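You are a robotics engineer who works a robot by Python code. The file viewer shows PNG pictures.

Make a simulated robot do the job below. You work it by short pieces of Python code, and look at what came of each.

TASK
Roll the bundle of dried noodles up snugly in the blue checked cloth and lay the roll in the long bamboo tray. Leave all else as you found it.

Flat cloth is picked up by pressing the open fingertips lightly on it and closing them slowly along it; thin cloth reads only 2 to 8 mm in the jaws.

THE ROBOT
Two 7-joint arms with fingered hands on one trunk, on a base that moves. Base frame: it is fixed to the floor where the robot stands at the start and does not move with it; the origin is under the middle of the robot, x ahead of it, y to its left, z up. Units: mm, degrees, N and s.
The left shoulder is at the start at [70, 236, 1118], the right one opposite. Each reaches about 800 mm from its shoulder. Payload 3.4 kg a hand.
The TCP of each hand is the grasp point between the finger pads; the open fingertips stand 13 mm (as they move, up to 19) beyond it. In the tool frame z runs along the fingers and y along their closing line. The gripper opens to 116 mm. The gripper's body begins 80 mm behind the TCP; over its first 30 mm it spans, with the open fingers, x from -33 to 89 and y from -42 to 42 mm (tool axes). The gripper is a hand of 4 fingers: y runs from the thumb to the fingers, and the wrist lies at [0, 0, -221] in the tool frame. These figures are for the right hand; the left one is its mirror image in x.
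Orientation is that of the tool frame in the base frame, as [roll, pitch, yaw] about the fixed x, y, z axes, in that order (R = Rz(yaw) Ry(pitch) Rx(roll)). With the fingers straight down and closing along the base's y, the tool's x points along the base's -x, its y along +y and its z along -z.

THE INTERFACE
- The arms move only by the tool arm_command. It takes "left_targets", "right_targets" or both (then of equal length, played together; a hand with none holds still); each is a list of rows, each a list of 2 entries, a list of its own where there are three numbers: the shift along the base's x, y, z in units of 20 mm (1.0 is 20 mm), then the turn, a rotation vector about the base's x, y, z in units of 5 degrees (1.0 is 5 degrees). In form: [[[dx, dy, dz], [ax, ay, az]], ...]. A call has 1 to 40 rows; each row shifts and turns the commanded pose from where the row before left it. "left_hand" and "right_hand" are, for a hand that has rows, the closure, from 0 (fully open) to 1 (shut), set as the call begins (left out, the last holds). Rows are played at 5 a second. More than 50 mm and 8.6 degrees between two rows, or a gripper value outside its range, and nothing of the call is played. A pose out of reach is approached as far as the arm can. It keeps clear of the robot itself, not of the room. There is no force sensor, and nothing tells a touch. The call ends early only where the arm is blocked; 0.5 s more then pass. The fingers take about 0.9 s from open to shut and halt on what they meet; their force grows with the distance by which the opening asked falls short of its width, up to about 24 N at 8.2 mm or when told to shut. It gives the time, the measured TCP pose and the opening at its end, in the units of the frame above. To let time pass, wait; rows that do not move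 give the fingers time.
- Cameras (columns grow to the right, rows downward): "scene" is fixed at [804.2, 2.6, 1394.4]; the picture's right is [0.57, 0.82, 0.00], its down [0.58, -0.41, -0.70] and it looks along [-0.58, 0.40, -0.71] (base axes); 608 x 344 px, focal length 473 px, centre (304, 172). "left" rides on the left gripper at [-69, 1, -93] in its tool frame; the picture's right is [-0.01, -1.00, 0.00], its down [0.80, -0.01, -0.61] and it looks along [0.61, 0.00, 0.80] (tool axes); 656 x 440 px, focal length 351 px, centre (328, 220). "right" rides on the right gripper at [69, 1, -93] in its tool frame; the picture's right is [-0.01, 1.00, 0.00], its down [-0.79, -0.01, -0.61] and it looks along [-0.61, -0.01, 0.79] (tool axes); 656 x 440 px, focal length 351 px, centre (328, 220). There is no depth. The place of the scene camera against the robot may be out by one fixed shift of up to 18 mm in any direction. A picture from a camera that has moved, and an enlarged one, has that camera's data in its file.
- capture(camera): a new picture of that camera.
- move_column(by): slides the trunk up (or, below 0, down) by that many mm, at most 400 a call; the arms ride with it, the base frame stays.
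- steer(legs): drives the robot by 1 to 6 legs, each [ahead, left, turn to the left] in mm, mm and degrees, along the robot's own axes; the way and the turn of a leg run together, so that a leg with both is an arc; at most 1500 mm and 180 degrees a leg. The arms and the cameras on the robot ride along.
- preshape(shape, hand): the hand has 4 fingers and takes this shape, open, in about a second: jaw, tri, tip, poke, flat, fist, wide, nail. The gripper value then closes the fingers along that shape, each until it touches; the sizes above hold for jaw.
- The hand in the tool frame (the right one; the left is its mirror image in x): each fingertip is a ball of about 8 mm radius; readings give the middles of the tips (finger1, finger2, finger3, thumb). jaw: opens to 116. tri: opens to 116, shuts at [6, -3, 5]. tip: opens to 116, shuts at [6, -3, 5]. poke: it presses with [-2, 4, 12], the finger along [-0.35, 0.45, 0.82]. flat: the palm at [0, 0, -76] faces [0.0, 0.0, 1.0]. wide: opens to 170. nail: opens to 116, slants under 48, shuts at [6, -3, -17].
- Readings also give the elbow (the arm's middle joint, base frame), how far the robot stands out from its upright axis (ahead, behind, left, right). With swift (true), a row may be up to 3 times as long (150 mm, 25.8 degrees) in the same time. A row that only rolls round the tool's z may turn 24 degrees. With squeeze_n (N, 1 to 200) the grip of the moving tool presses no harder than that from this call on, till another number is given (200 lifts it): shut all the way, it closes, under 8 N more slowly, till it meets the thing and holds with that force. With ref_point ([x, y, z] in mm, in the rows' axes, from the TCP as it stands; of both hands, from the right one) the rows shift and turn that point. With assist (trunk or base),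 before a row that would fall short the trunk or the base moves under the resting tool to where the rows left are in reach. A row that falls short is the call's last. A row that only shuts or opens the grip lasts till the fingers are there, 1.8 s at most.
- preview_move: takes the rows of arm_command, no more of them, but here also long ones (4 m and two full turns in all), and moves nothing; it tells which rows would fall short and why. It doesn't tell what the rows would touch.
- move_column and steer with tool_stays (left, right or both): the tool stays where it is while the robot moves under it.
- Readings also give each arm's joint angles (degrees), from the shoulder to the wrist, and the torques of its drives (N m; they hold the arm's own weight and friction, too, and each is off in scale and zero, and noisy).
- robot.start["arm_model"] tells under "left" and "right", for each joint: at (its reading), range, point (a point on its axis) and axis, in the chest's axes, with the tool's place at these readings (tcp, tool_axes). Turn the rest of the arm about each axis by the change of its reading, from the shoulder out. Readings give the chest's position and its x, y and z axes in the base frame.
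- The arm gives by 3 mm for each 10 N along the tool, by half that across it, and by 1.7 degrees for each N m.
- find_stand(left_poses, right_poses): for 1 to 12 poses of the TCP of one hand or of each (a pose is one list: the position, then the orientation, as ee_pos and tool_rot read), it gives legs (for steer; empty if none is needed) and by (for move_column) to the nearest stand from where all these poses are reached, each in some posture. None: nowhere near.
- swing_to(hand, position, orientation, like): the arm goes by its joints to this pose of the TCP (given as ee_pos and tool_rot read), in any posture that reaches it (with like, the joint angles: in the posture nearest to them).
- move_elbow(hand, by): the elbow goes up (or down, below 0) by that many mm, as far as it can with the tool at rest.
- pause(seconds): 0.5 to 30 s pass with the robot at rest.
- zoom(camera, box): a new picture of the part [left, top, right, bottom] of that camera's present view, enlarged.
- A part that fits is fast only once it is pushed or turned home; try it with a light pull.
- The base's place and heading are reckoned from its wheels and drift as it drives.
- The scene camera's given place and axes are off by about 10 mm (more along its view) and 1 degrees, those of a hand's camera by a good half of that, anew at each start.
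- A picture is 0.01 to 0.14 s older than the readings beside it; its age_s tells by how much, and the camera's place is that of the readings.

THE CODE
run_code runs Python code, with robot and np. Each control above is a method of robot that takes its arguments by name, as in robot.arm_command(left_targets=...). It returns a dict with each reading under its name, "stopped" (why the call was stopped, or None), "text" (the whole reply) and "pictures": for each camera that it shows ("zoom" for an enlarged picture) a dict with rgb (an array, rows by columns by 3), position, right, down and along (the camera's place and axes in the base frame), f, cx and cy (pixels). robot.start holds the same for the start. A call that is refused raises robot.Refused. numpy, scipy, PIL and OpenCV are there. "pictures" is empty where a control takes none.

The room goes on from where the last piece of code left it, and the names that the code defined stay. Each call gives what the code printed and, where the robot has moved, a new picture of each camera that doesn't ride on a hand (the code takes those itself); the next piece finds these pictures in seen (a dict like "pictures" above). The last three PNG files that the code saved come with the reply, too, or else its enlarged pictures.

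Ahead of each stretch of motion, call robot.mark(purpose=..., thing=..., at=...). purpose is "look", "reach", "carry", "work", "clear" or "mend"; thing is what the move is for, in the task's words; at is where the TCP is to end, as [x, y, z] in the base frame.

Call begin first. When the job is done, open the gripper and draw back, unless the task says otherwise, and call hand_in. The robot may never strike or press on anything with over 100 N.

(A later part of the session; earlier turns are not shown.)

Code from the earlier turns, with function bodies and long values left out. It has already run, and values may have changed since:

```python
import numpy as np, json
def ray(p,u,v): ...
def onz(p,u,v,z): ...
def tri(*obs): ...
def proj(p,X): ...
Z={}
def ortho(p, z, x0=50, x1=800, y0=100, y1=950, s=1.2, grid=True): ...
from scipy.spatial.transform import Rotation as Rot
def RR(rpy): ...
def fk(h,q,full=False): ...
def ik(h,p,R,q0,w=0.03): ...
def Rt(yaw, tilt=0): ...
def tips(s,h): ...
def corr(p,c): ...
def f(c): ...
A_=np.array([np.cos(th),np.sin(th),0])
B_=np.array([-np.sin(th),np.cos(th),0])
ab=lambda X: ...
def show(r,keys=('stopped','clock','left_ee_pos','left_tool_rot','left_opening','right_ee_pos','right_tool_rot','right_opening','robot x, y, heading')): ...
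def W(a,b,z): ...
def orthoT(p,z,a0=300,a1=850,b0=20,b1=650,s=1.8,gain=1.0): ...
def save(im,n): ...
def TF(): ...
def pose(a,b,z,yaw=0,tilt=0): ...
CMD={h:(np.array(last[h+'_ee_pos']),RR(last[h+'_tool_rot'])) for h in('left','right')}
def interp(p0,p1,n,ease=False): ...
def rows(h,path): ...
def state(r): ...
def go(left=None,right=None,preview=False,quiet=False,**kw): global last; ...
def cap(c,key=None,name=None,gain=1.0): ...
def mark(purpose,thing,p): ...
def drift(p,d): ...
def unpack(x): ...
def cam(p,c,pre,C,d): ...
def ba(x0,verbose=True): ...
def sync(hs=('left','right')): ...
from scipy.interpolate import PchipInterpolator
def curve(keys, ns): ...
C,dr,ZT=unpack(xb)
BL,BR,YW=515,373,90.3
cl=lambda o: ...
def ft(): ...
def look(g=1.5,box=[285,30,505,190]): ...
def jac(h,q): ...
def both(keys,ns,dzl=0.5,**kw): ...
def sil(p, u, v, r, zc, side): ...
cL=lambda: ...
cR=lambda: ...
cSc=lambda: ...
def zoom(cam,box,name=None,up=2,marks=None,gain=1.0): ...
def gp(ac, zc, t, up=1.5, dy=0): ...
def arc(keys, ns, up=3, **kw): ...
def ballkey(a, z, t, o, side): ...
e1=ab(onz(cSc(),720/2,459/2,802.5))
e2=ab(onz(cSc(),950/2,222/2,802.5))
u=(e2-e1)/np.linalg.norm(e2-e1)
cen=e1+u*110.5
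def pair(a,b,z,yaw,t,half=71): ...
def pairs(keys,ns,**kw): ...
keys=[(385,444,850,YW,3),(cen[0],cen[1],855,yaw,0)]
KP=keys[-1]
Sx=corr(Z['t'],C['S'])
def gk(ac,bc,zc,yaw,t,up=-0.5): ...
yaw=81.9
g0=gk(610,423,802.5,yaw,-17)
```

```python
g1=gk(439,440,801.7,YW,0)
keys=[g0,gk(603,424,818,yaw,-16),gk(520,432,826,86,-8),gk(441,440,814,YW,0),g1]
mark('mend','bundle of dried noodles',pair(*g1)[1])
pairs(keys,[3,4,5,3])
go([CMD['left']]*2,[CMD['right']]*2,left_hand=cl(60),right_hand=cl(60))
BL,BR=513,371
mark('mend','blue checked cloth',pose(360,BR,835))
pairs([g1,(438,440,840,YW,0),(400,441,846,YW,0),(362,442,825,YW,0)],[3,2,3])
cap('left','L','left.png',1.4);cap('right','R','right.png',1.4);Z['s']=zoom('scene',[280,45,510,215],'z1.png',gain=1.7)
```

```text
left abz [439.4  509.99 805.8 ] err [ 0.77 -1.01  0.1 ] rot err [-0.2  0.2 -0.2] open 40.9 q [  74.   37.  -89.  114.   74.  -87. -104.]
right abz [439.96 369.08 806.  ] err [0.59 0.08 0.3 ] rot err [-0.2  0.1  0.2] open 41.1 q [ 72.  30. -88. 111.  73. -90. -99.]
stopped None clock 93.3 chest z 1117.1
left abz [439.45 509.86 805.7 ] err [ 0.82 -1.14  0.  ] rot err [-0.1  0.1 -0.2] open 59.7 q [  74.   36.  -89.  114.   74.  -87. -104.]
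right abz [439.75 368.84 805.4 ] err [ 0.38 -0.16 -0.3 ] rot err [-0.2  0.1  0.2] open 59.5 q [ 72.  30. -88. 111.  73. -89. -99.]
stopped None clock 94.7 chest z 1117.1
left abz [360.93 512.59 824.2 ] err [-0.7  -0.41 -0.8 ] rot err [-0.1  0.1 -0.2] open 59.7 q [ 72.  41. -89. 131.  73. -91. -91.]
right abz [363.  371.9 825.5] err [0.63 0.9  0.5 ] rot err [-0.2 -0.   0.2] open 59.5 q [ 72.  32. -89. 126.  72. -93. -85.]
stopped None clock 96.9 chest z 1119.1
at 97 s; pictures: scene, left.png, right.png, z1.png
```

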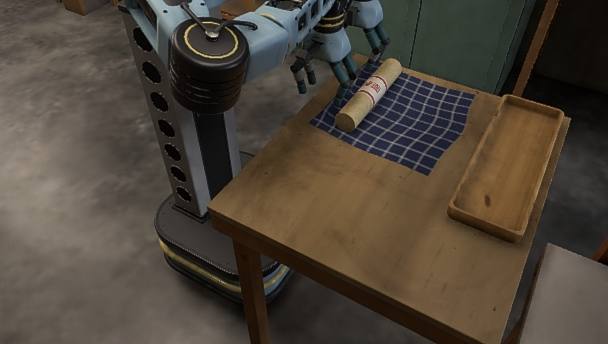

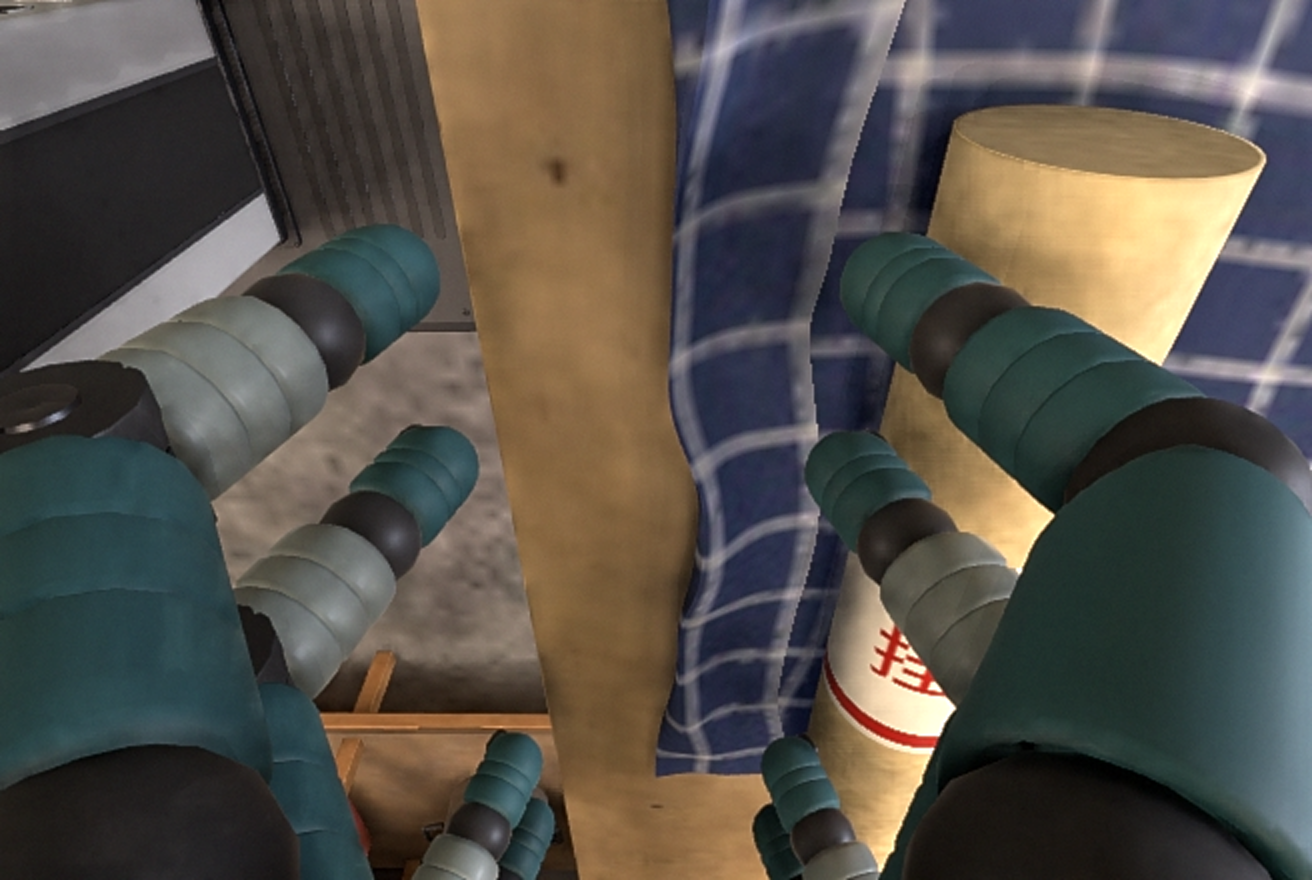

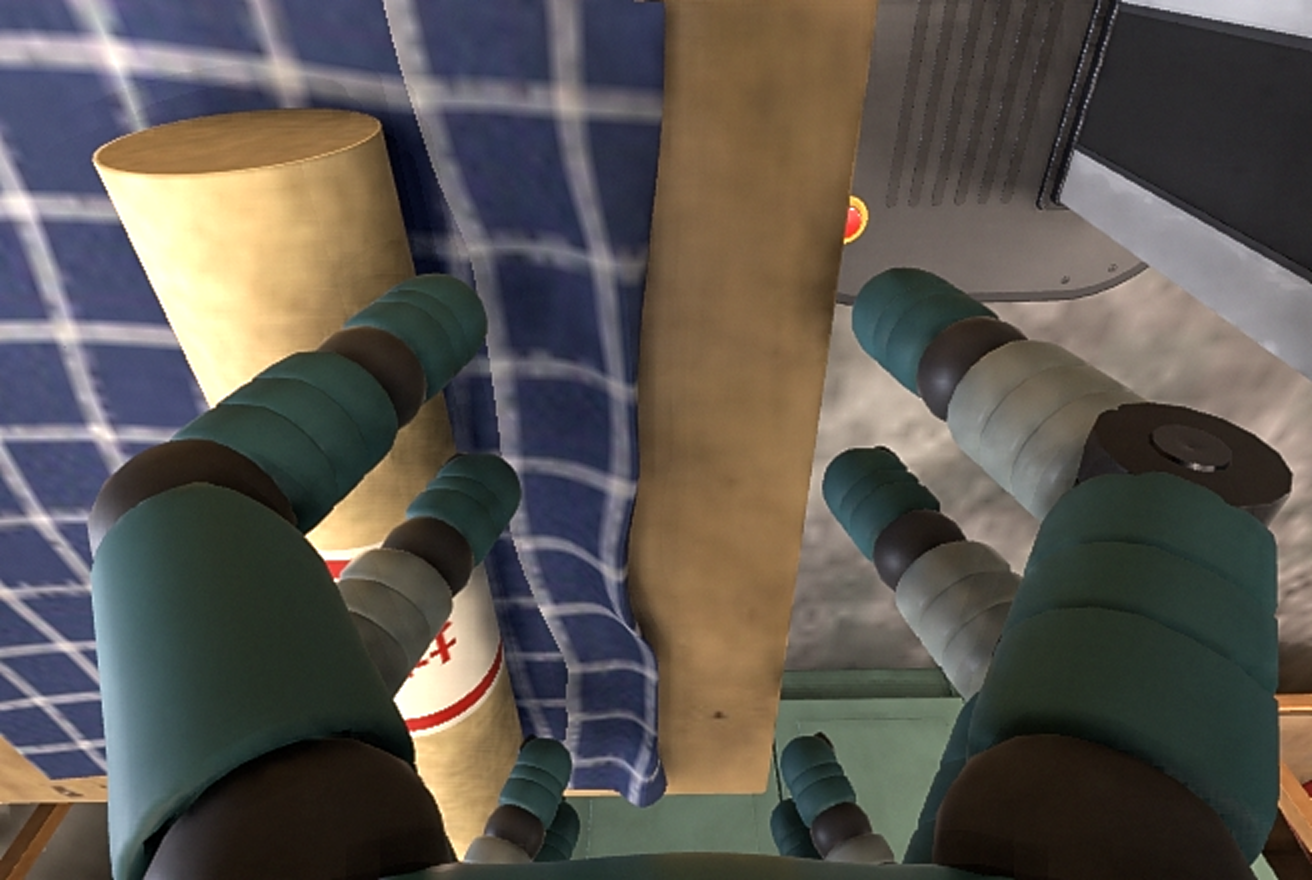

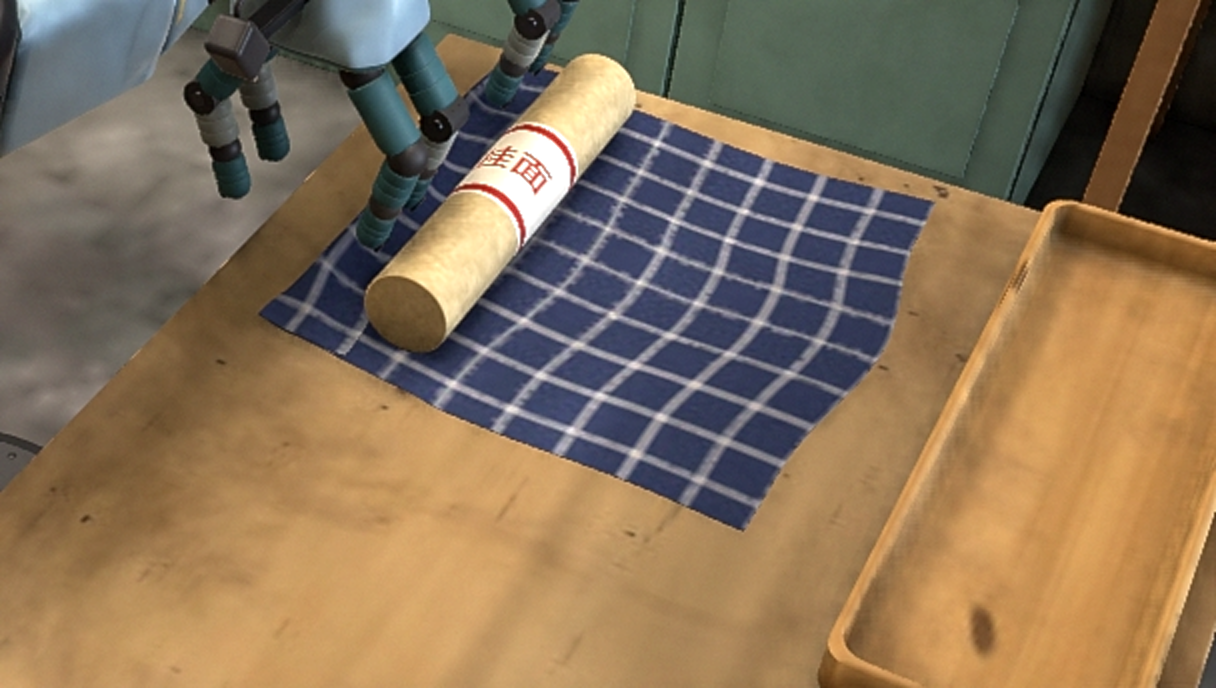

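```python
print([sil(cL(),*uv,21.3,802.5,-1) for uv in [(948,140),(890,400),(810,730)]],[sil(cR(),*uv,21.3,802.5,-1) for uv in [(385,135),(410,260),(520,720)]])
def lr(kl,kr,ns,**kw):
    return go(curve([(a,BL,z,YW,t) for a,z,t in kl],ns),curve([(a,BR,z,YW,t) for a,z,t in kr],ns),**kw)
mark('mend','near edge of the blue checked cloth',pose(362,BR,793))
lr([(362,825,0),(355.5,801,0),(355.5,793,0)],[(362,825,0),(361.5,801,0),(361.5,792.8,0)],[3,2],left_hand=cl(52),right_hand=cl(52))
ft()
mark('work','near edge of the blue checked cloth',pose(365,BR,793))
lr([(355.5,793,0),(364,793,0)],[(361.5,792.8,0),(365,792.8,0)],[5],left_hand=1,right_hand=1,squeeze_n=5)
ft();look(box=[280,45,440,165])
```

```text
[(np.float64(428.9), 549), (np.float64(430.5), 500), (np.float64(432.1), 378)] [(np.float64(432.4), 328), (np.float64(433.0), 350), (np.float64(431.3), 501)]
left abz [354.27 512.33 793.7 ] err [-1.23 -0.67  0.7 ] rot err [-0.1  0.1 -0.2] open 51.4 q [ 69.  41. -93. 130.  67. -88. -91.]
right abz [361.43 370.29 794.5 ] err [-0.07 -0.71  1.7 ] rot err [-0.2 -0.   0.2] open 51.8 q [ 69.  32. -92. 124.  68. -90. -86.]
stopped None clock 98.2 chest z 1119.8
left [[320.4, 531.3, 789.0], [319.6, 493.0, 789.2], [388.1, 493.6, 789.0], [387.1, 530.7, 789.3]] [7.61, 0.08, 4.06, 1.11, -0.01, 0.32, 0.07]
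right [[327.6, 351.5, 789.6], [326.4, 388.6, 789.5], [395.5, 389.3, 790.8], [395.6, 351.7, 790.1]] [8.18, 0.44, 4.8, 0.9, 0.06, 0.19, -0.01]
left abz [363.26 511.69 794.6 ] err [-0.74 -1.31  1.6 ] rot err [-0.1  0.1 -0.2] open 20.1 q [ 69.  41. -92. 128.  68. -88. -93.]
right abz [366.19 371.71 794.  ] err [1.19 0.71 1.2 ] rot err [-0.2 -0.   0.2] open 20.1 q [ 69.  32. -92. 124.  68. -90. -86.]
stopped None clock 99.9 chest z 1119.6
left [[351.9, 531.2, 789.0], [348.5, 492.5, 789.5], [389.4, 493.0, 790.6], [380.7, 529.9, 790.3]] [8.06, 0.41, 3.96, 0.92, 0.14, 0.01, 0.09]
right [[351.1, 352.8, 788.6], [350.7, 391.2, 788.2], [391.4, 391.1, 789.8], [383.4, 353.0, 790.3]] [8.78, 0.11, 5.12, 0.55, 0.12, 0.01, 0.02]
at 101 s; pictures: scene, left.png, right.png, z1.png
```

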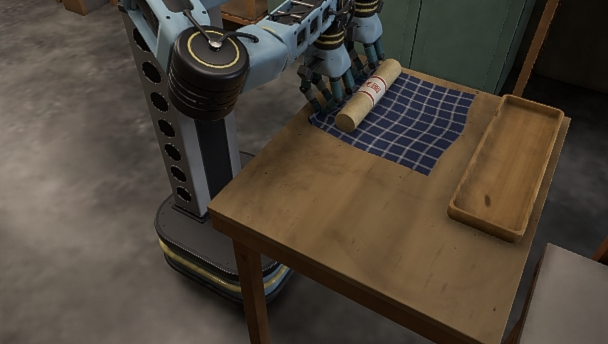

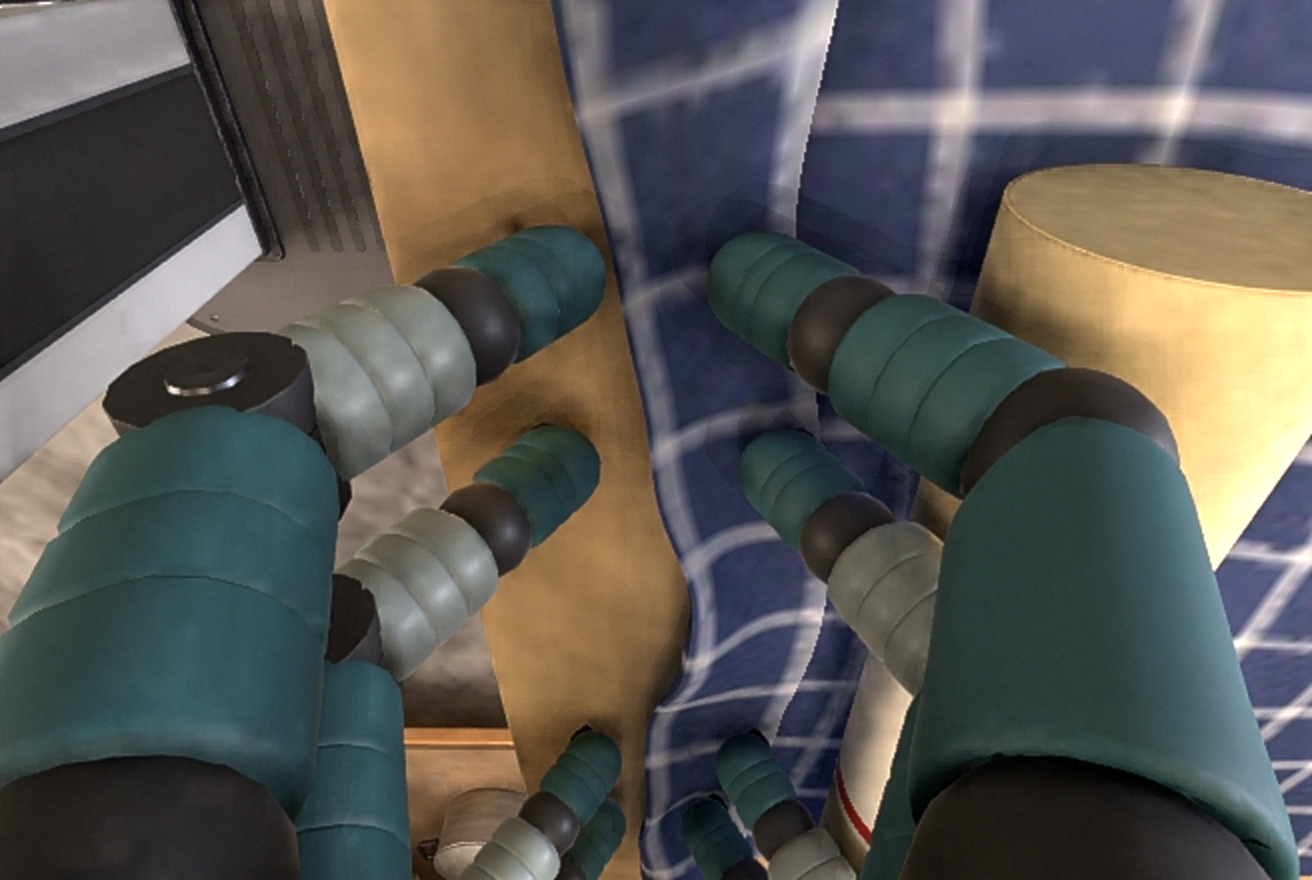

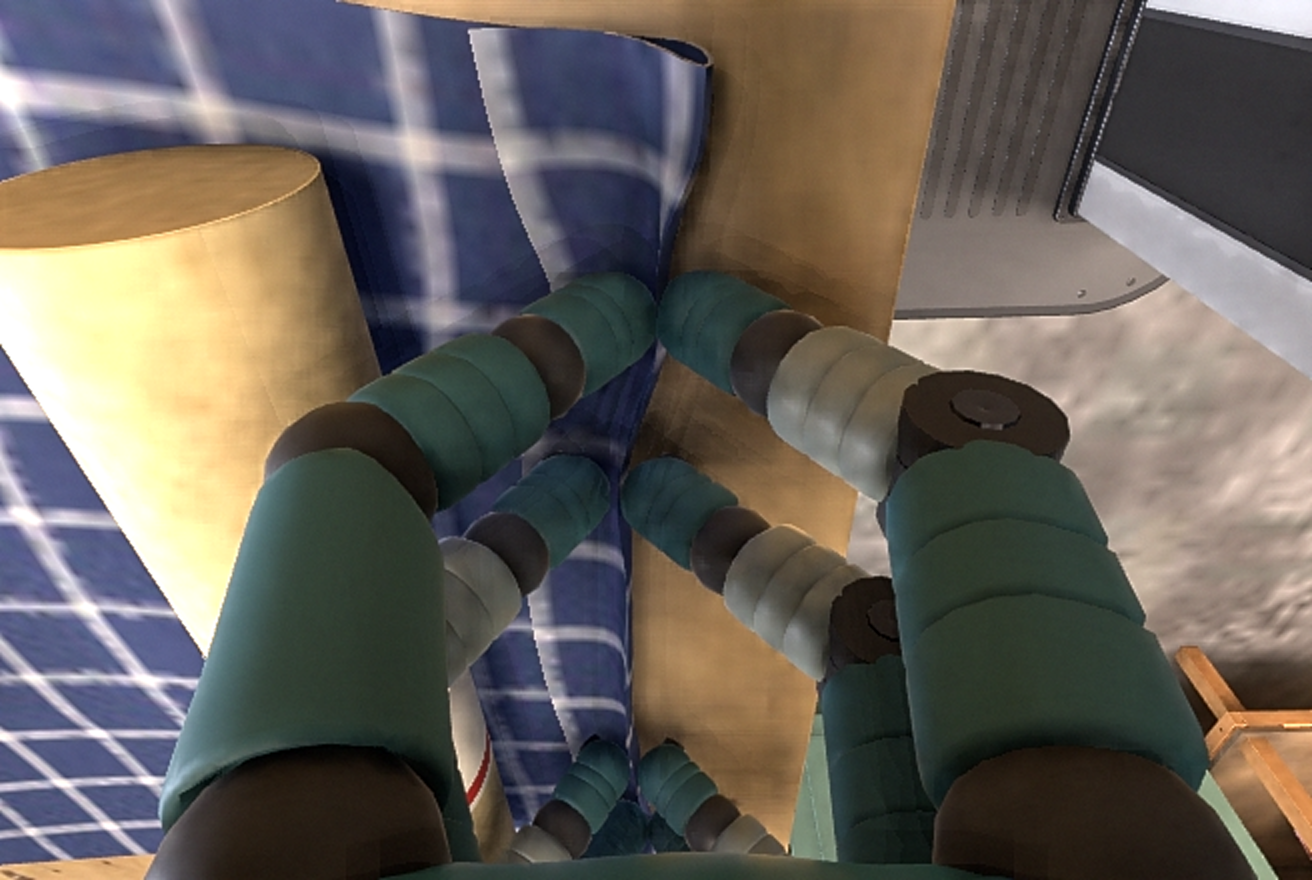

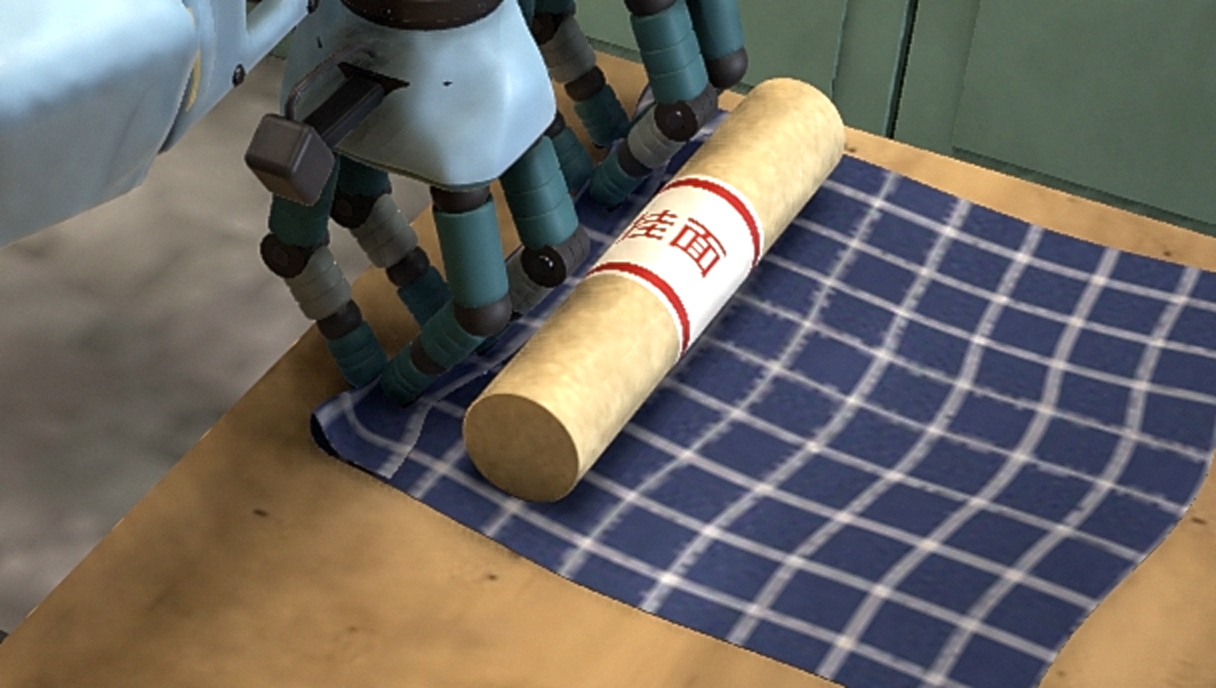

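```python
go([CMD['left']],[CMD['right']],left_hand=1,right_hand=1,squeeze_n=10)
ft();look(box=[280,45,440,165])
```

```text
left abz [363.49 511.7  794.7 ] err [-0.51 -1.3   1.7 ] rot err [-0.   0.1 -0.2] open 7.5 q [ 70.  40. -92. 128.  68. -88. -93.]
right abz [366.4  371.95 794.1 ] err [1.4  0.95 1.3 ] rot err [-0.3 -0.   0.2] open 2.7 q [ 69.  32. -92. 124.  68. -90. -86.]
stopped None clock 102.3 chest z 1119.6
left [[363.2, 530.3, 791.1], [366.3, 493.5, 792.6], [382.6, 493.3, 791.9], [377.8, 529.4, 789.7]] [7.43, 0.95, 3.69, 1.46, 0.23, 0.0, 0.1]
right [[361.8, 352.1, 789.2], [368.9, 390.7, 791.6], [385.5, 390.2, 791.3], [376.9, 353.4, 789.1]] [8.31, 0.32, 4.39, 0.63, 0.19, 0.02, 0.0]
at 105 s; pictures: scene, left.png, right.png, z1.png
```

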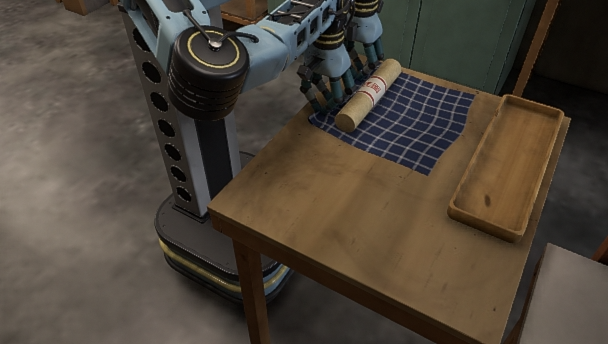

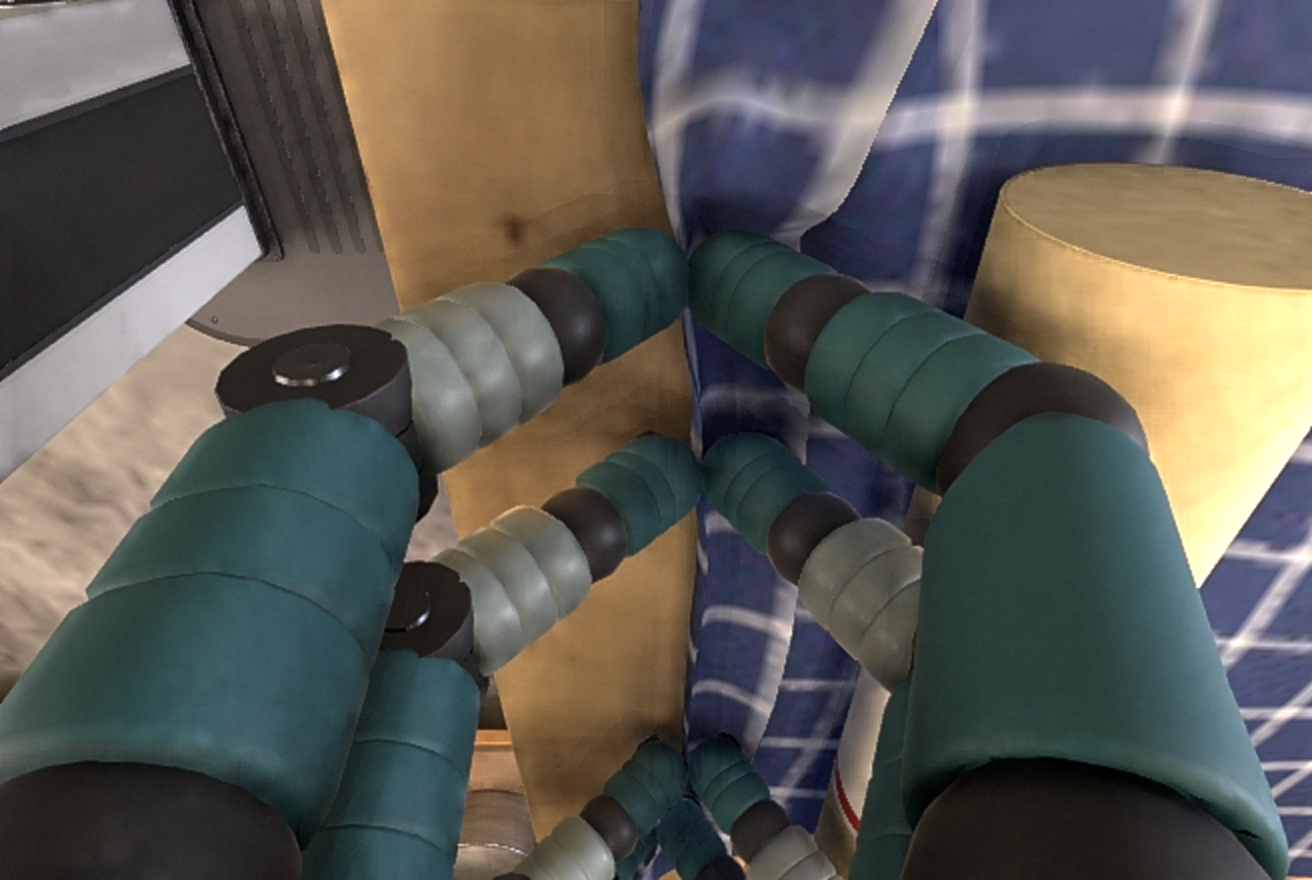

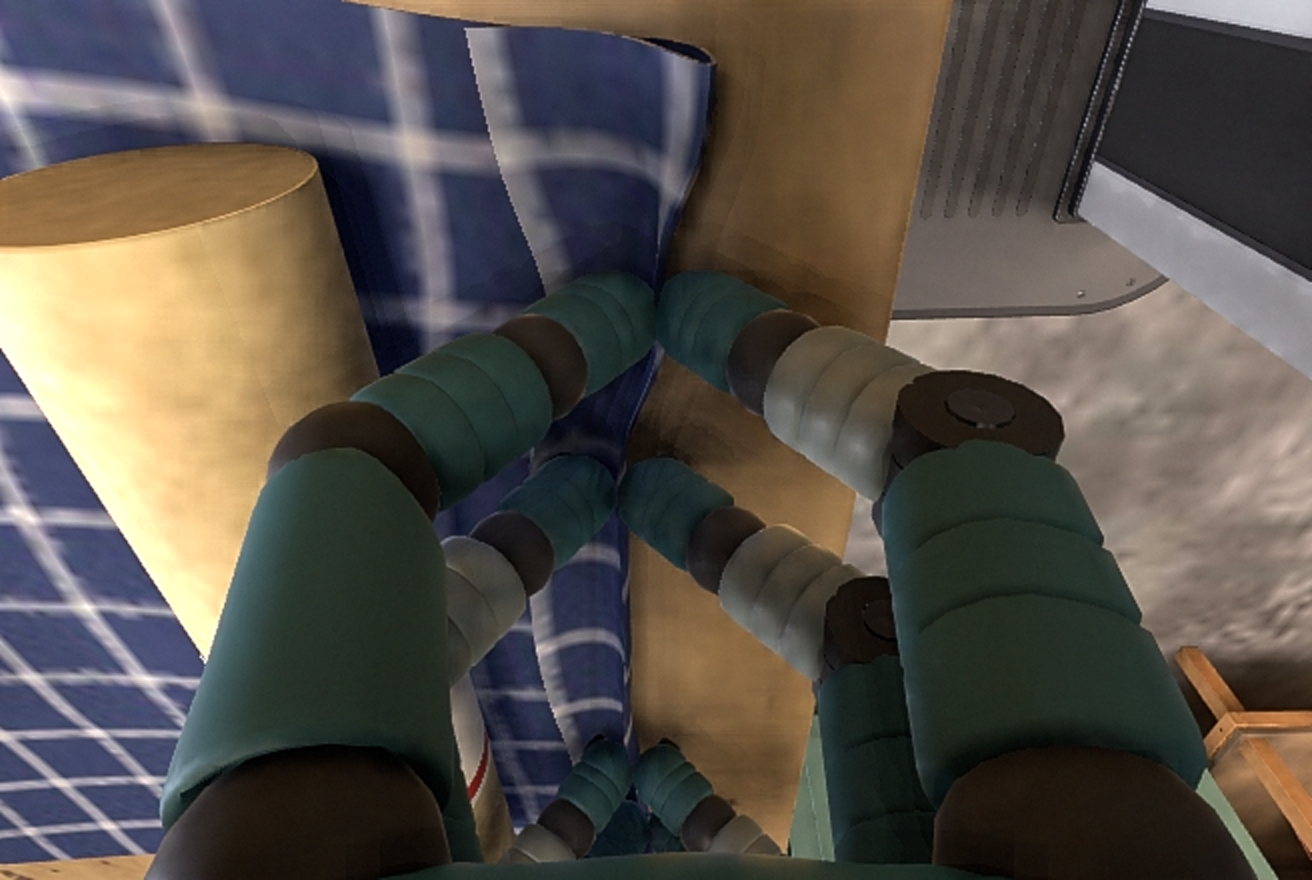

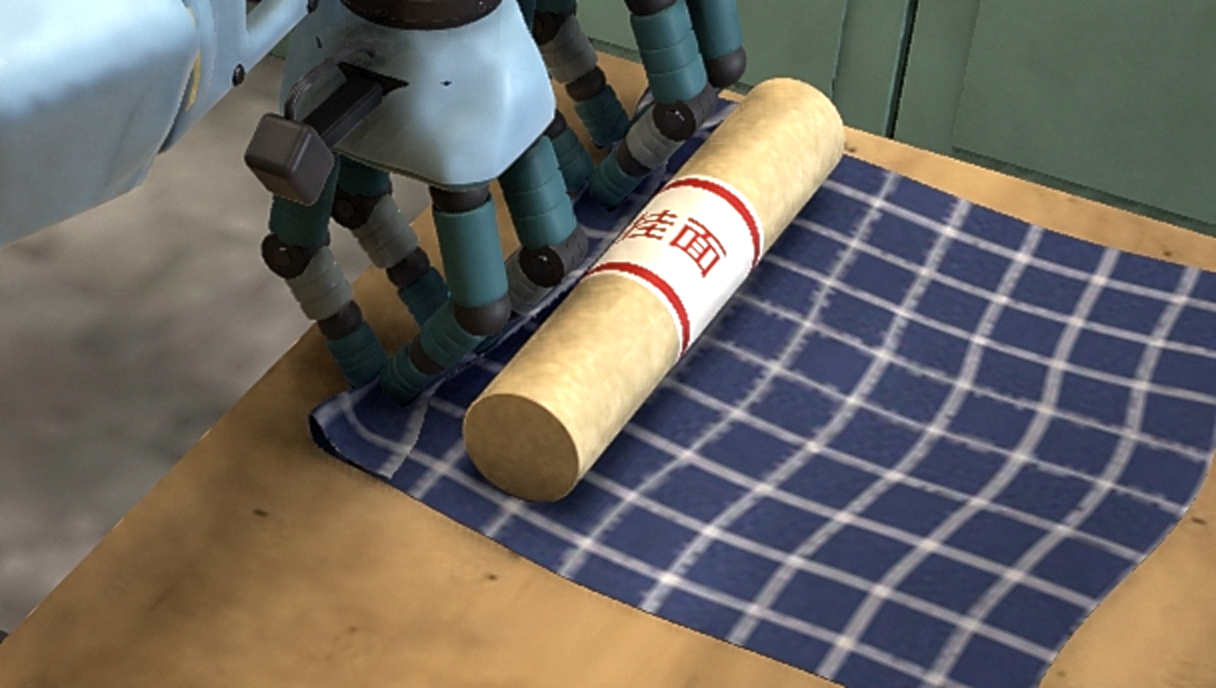

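```python
keys=[(365,793,0),(373,812,-4),(393,838,-16),(418,851,-28),(431,853,-30)]
mark('work','blue checked cloth',pose(431,BR,853))
both(keys,[3,3,3,3],dzl=0.2)
look(box=[310,70,420,150])
```

```text
left abz [430.03 512.76 854.3 ] err [-0.97 -0.24  1.1 ] rot err [0.05 0.2  0.04] open 7.3 q [ 76.  41. -95. 139.  43. -92. -83.]
right abz [430.91 370.83 852.7 ] err [-0.09 -0.17 -0.3 ] rot err [-0.35  0.3   0.14] open 2.4 q [ 77.  31. -96. 133.  45. -96. -77.]
stopped None clock 107.6 chest z 1120.0
at 110 s; pictures: scene, left.png, right.png, z1.png
```

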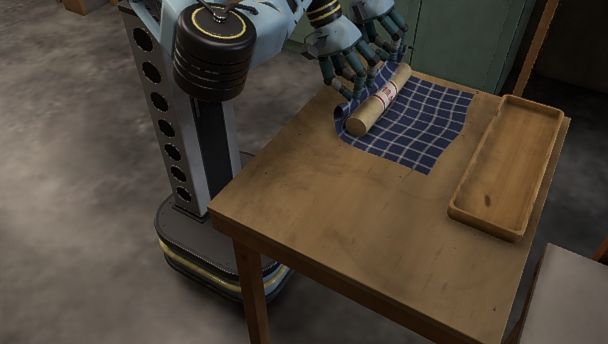

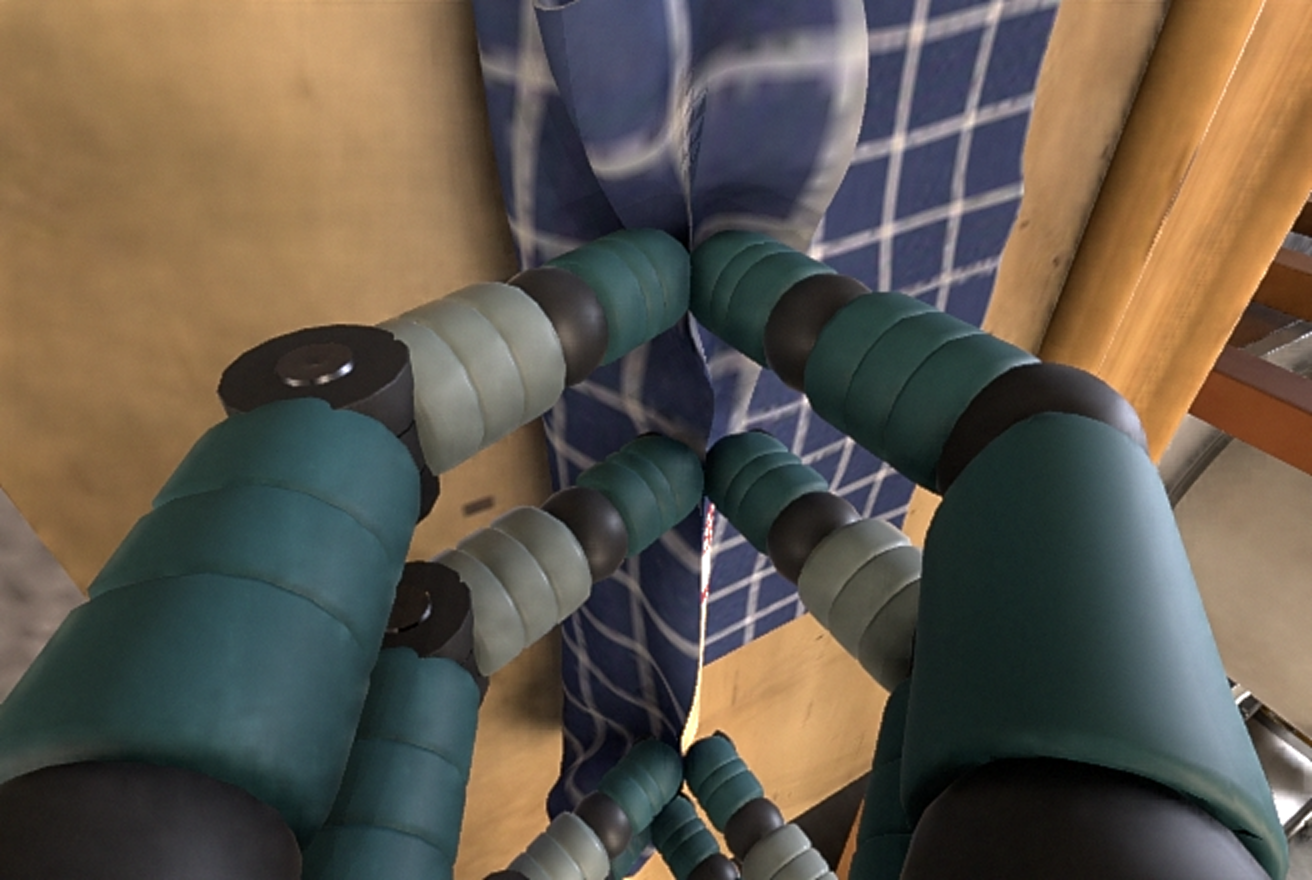

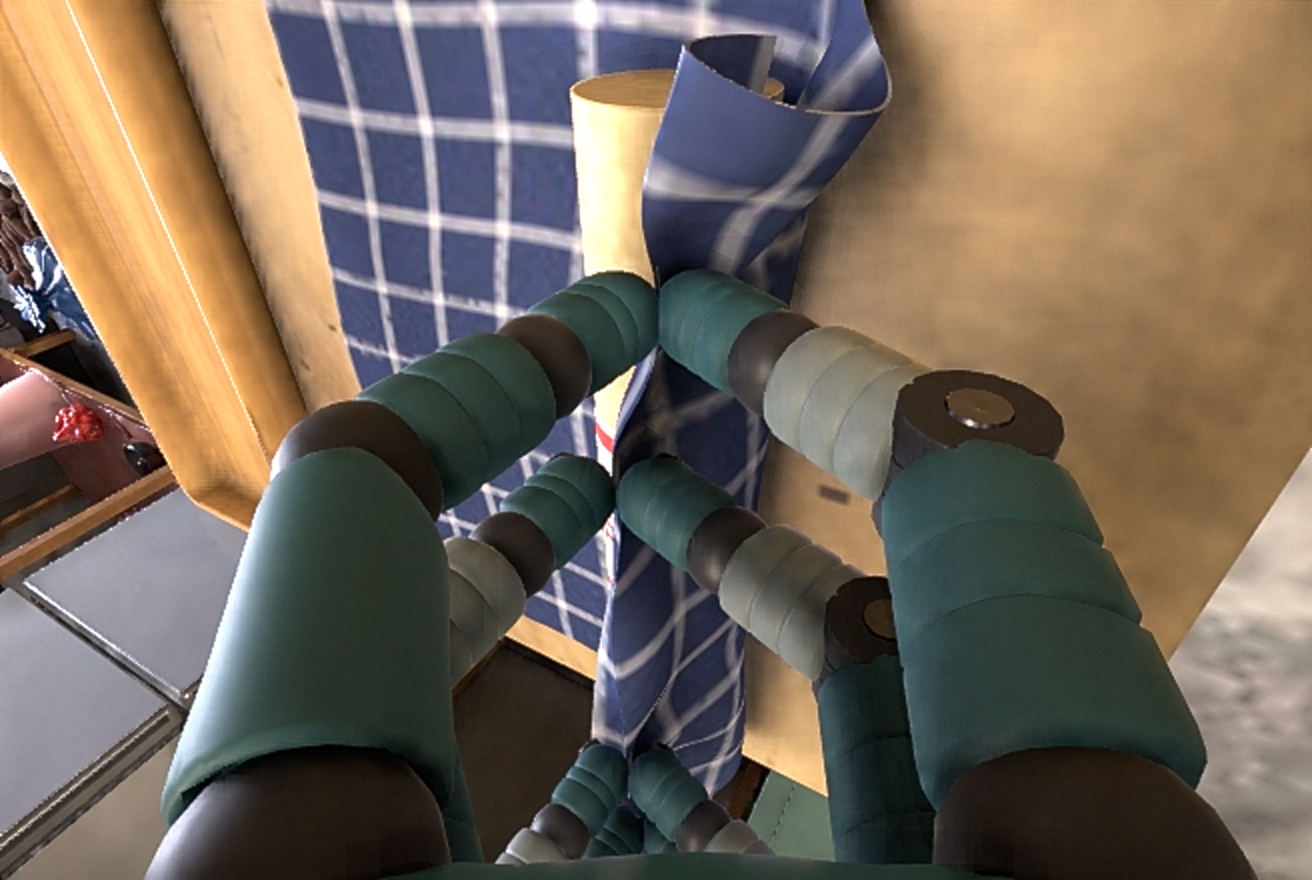

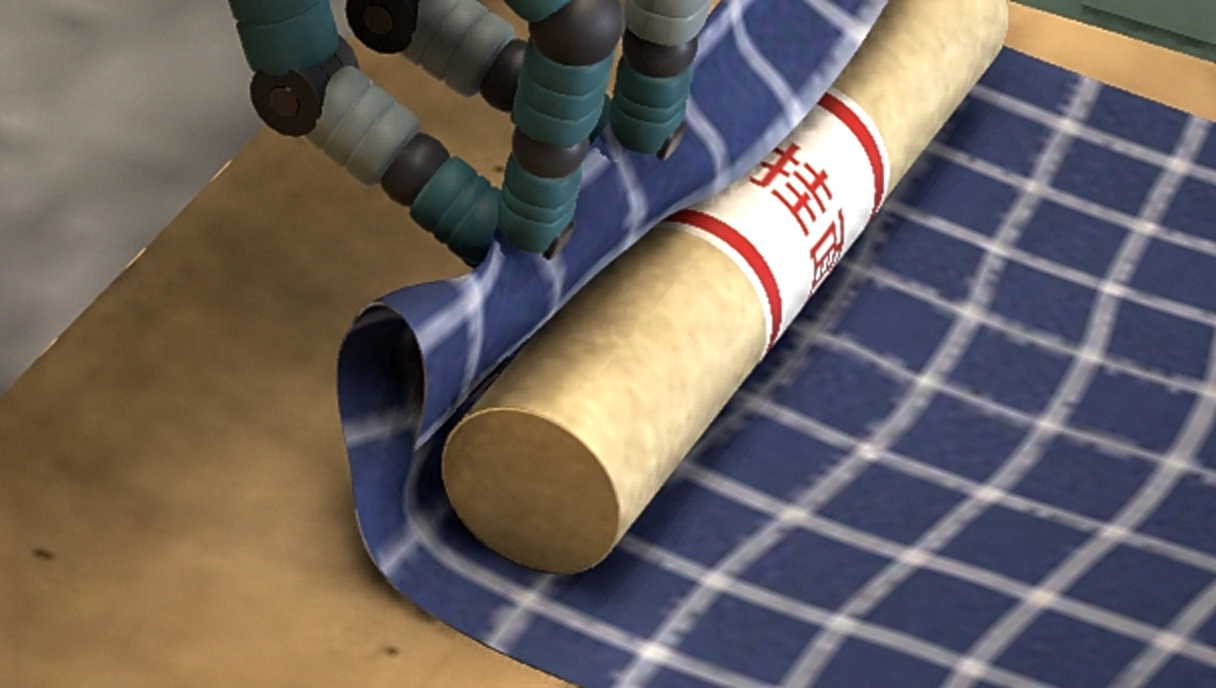

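```python
print([sil(cR(),*uv,21.3,802.5,1) for uv in [(571,100),(583,265),(598,440)]],[sil(cL(),*uv,21.3,802.5,1) for uv in [(712,540),(706,600),(700,720)]])
keys=[(431,853,-30),(450,866,-36),(476,871,-40)]
mark('work','blue checked cloth',pose(476,BR,871))
both(keys,[4,4],dzl=-0.5)
look(box=[320,65,440,155])
```

```text
[(np.float64(457.5), 332), (np.float64(457.4), 371), (np.float64(456.5), 427)] [(np.float64(456.4), 410), (np.float64(456.2), 380), (np.float64(458.3), 300)]
left abz [475.85 511.8  869.9 ] err [-0.15 -1.2  -0.6 ] rot err [ 0.09 -0.1   0.07] open 7.3 q [ 78.  41. -98. 136.  33. -90. -83.]
right abz [476.12 368.73 871.8 ] err [ 0.12 -2.27  0.8 ] rot err [-0.41  0.1   0.07] open 2.4 q [ 80.  31. -98. 131.  36. -95. -78.]
stopped None clock 112.4 chest z 1119.6
at 115 s; pictures: scene, left.png, right.png, z1.png
```

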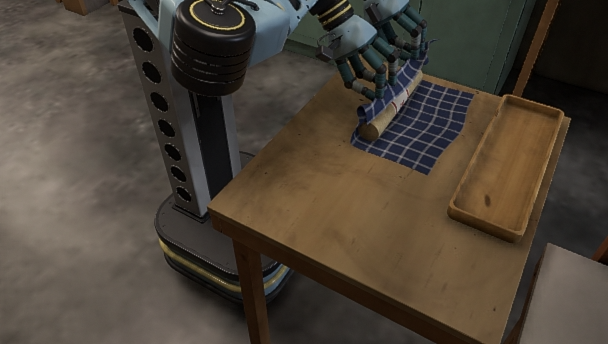

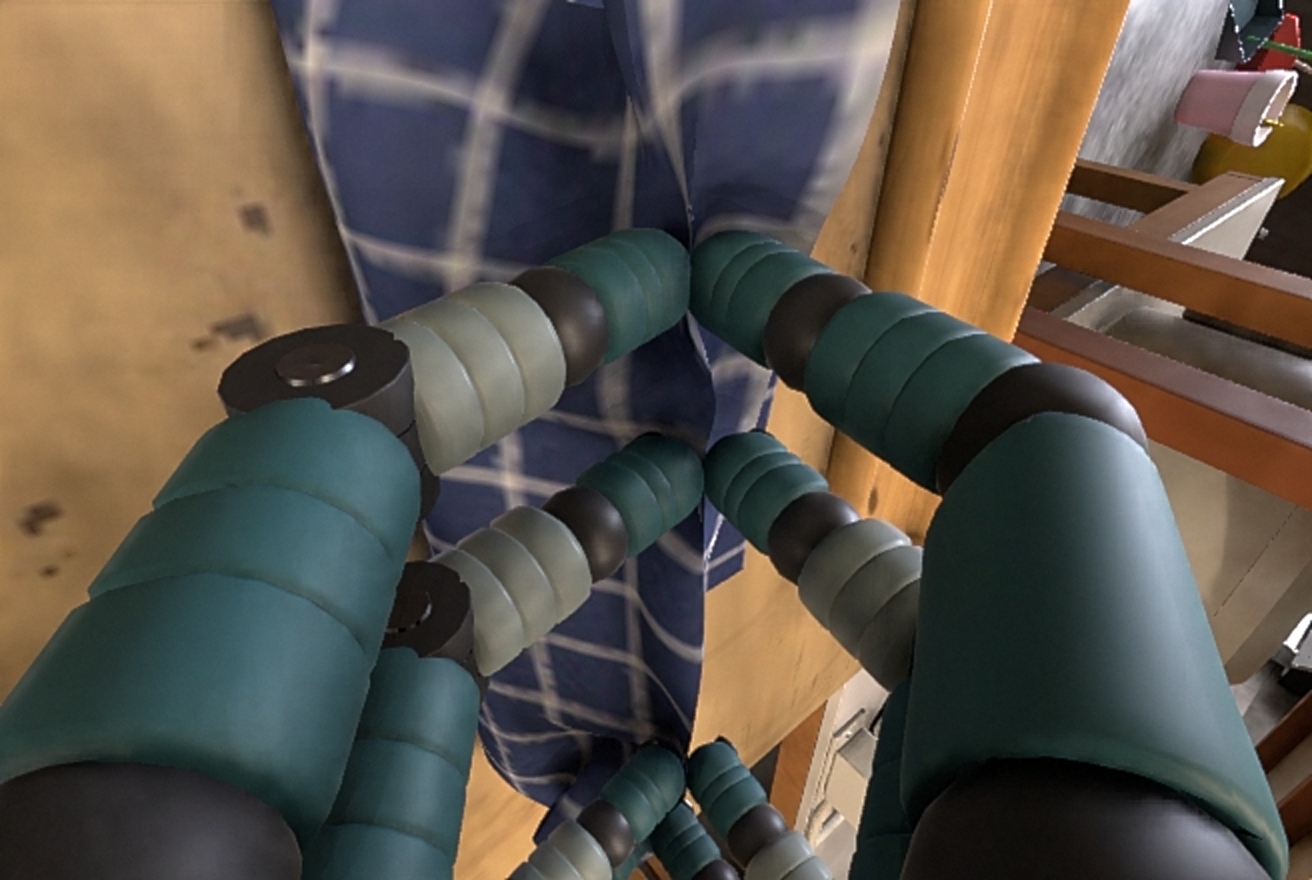

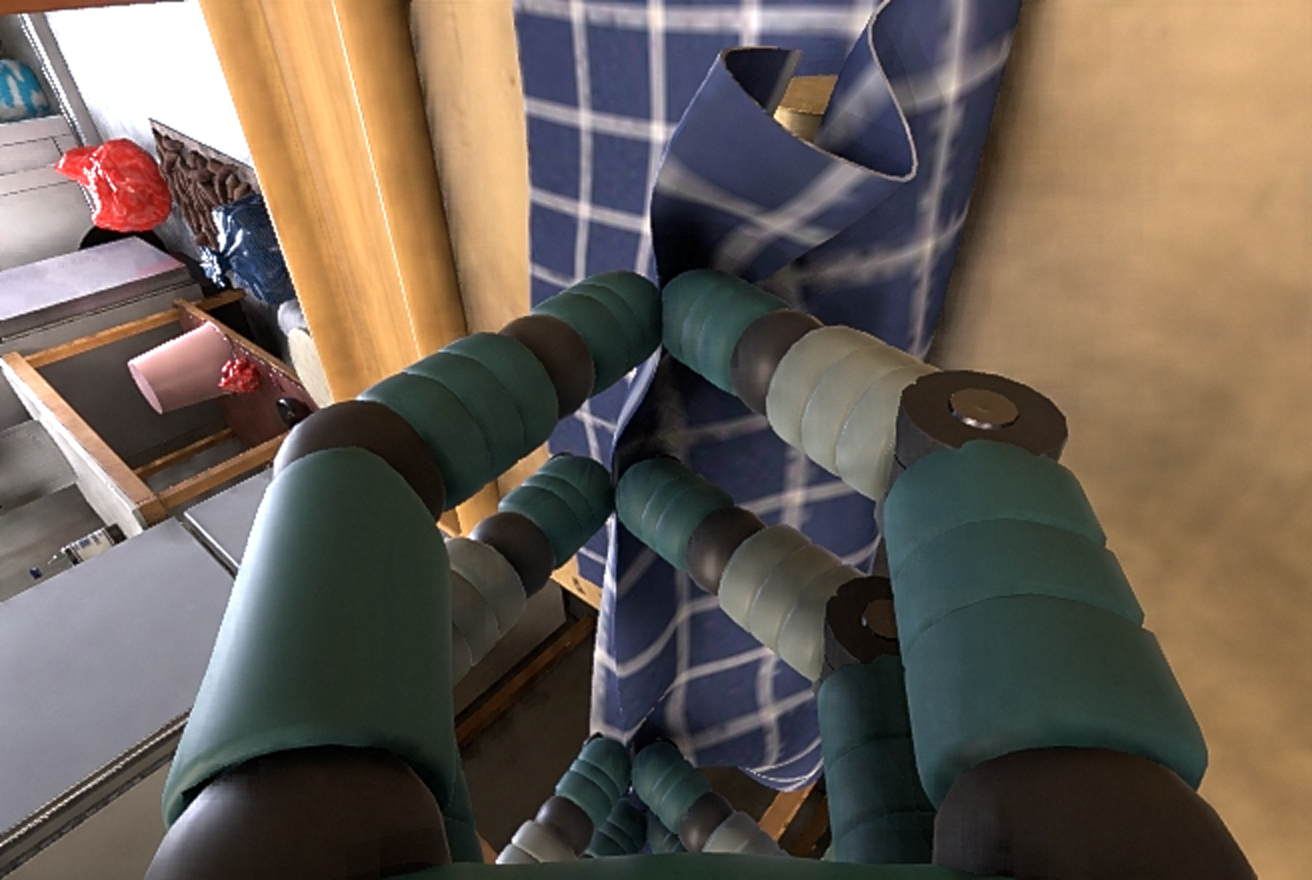

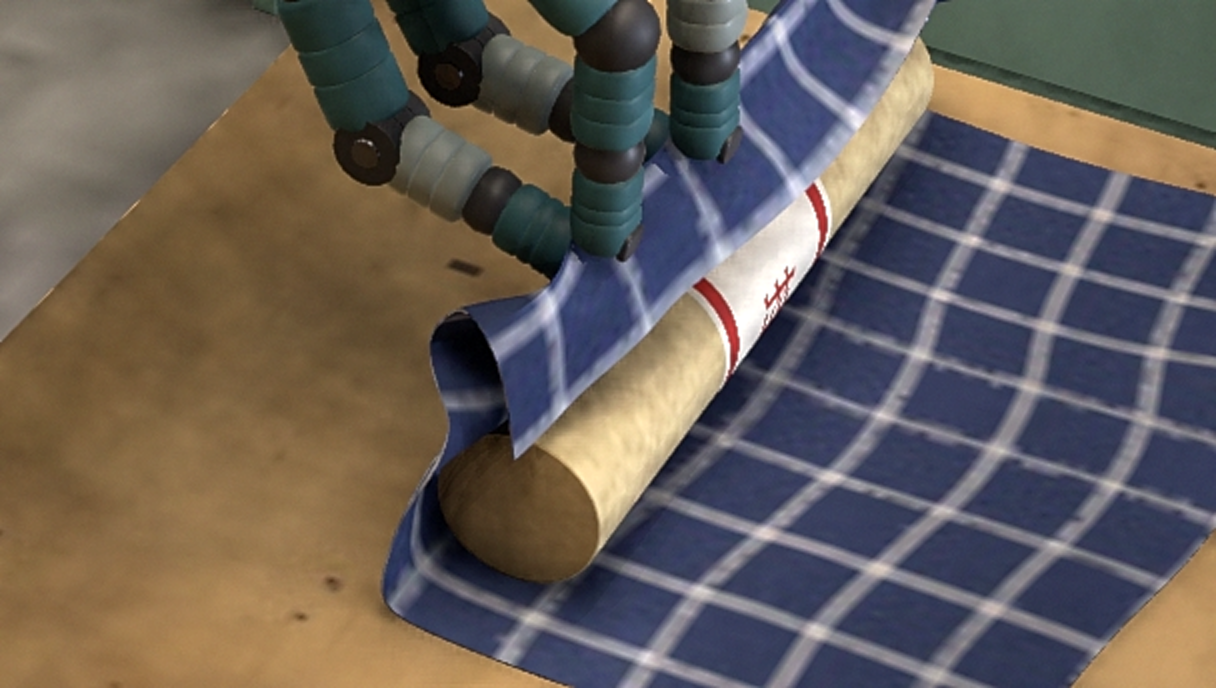

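```python
e=ab(onz(cSc(),519/2,507/2,802.5));print(e)
ac=e[0]
keys=[(476,871,-40),(ac+15,861,-30),(ac+26,846,-14)]
mark('work','blue checked cloth',pose(ac+26,BR,846))
both(keys,[4,4],dzl=0)
look(box=[335,75,455,165])
```

```text
[481.82 329.8  802.5 ]
left abz [507.21 512.45 846.3 ] err [-0.61 -0.55  0.3 ] rot err [-0.03 -0.    0.11] open 7.3 q [  79.   36.  -89.  112.   66.  -85. -104.]
right abz [507.93 371.91 846.  ] err [0.11 0.91 0.  ] rot err [-0.13  0.2   0.11] open 2.4 q [ 80.  30. -90. 109.  66. -86. -99.]
stopped None clock 117.1 chest z 1119.6
at 120 s; pictures: scene, left.png, right.png, z1.png
```

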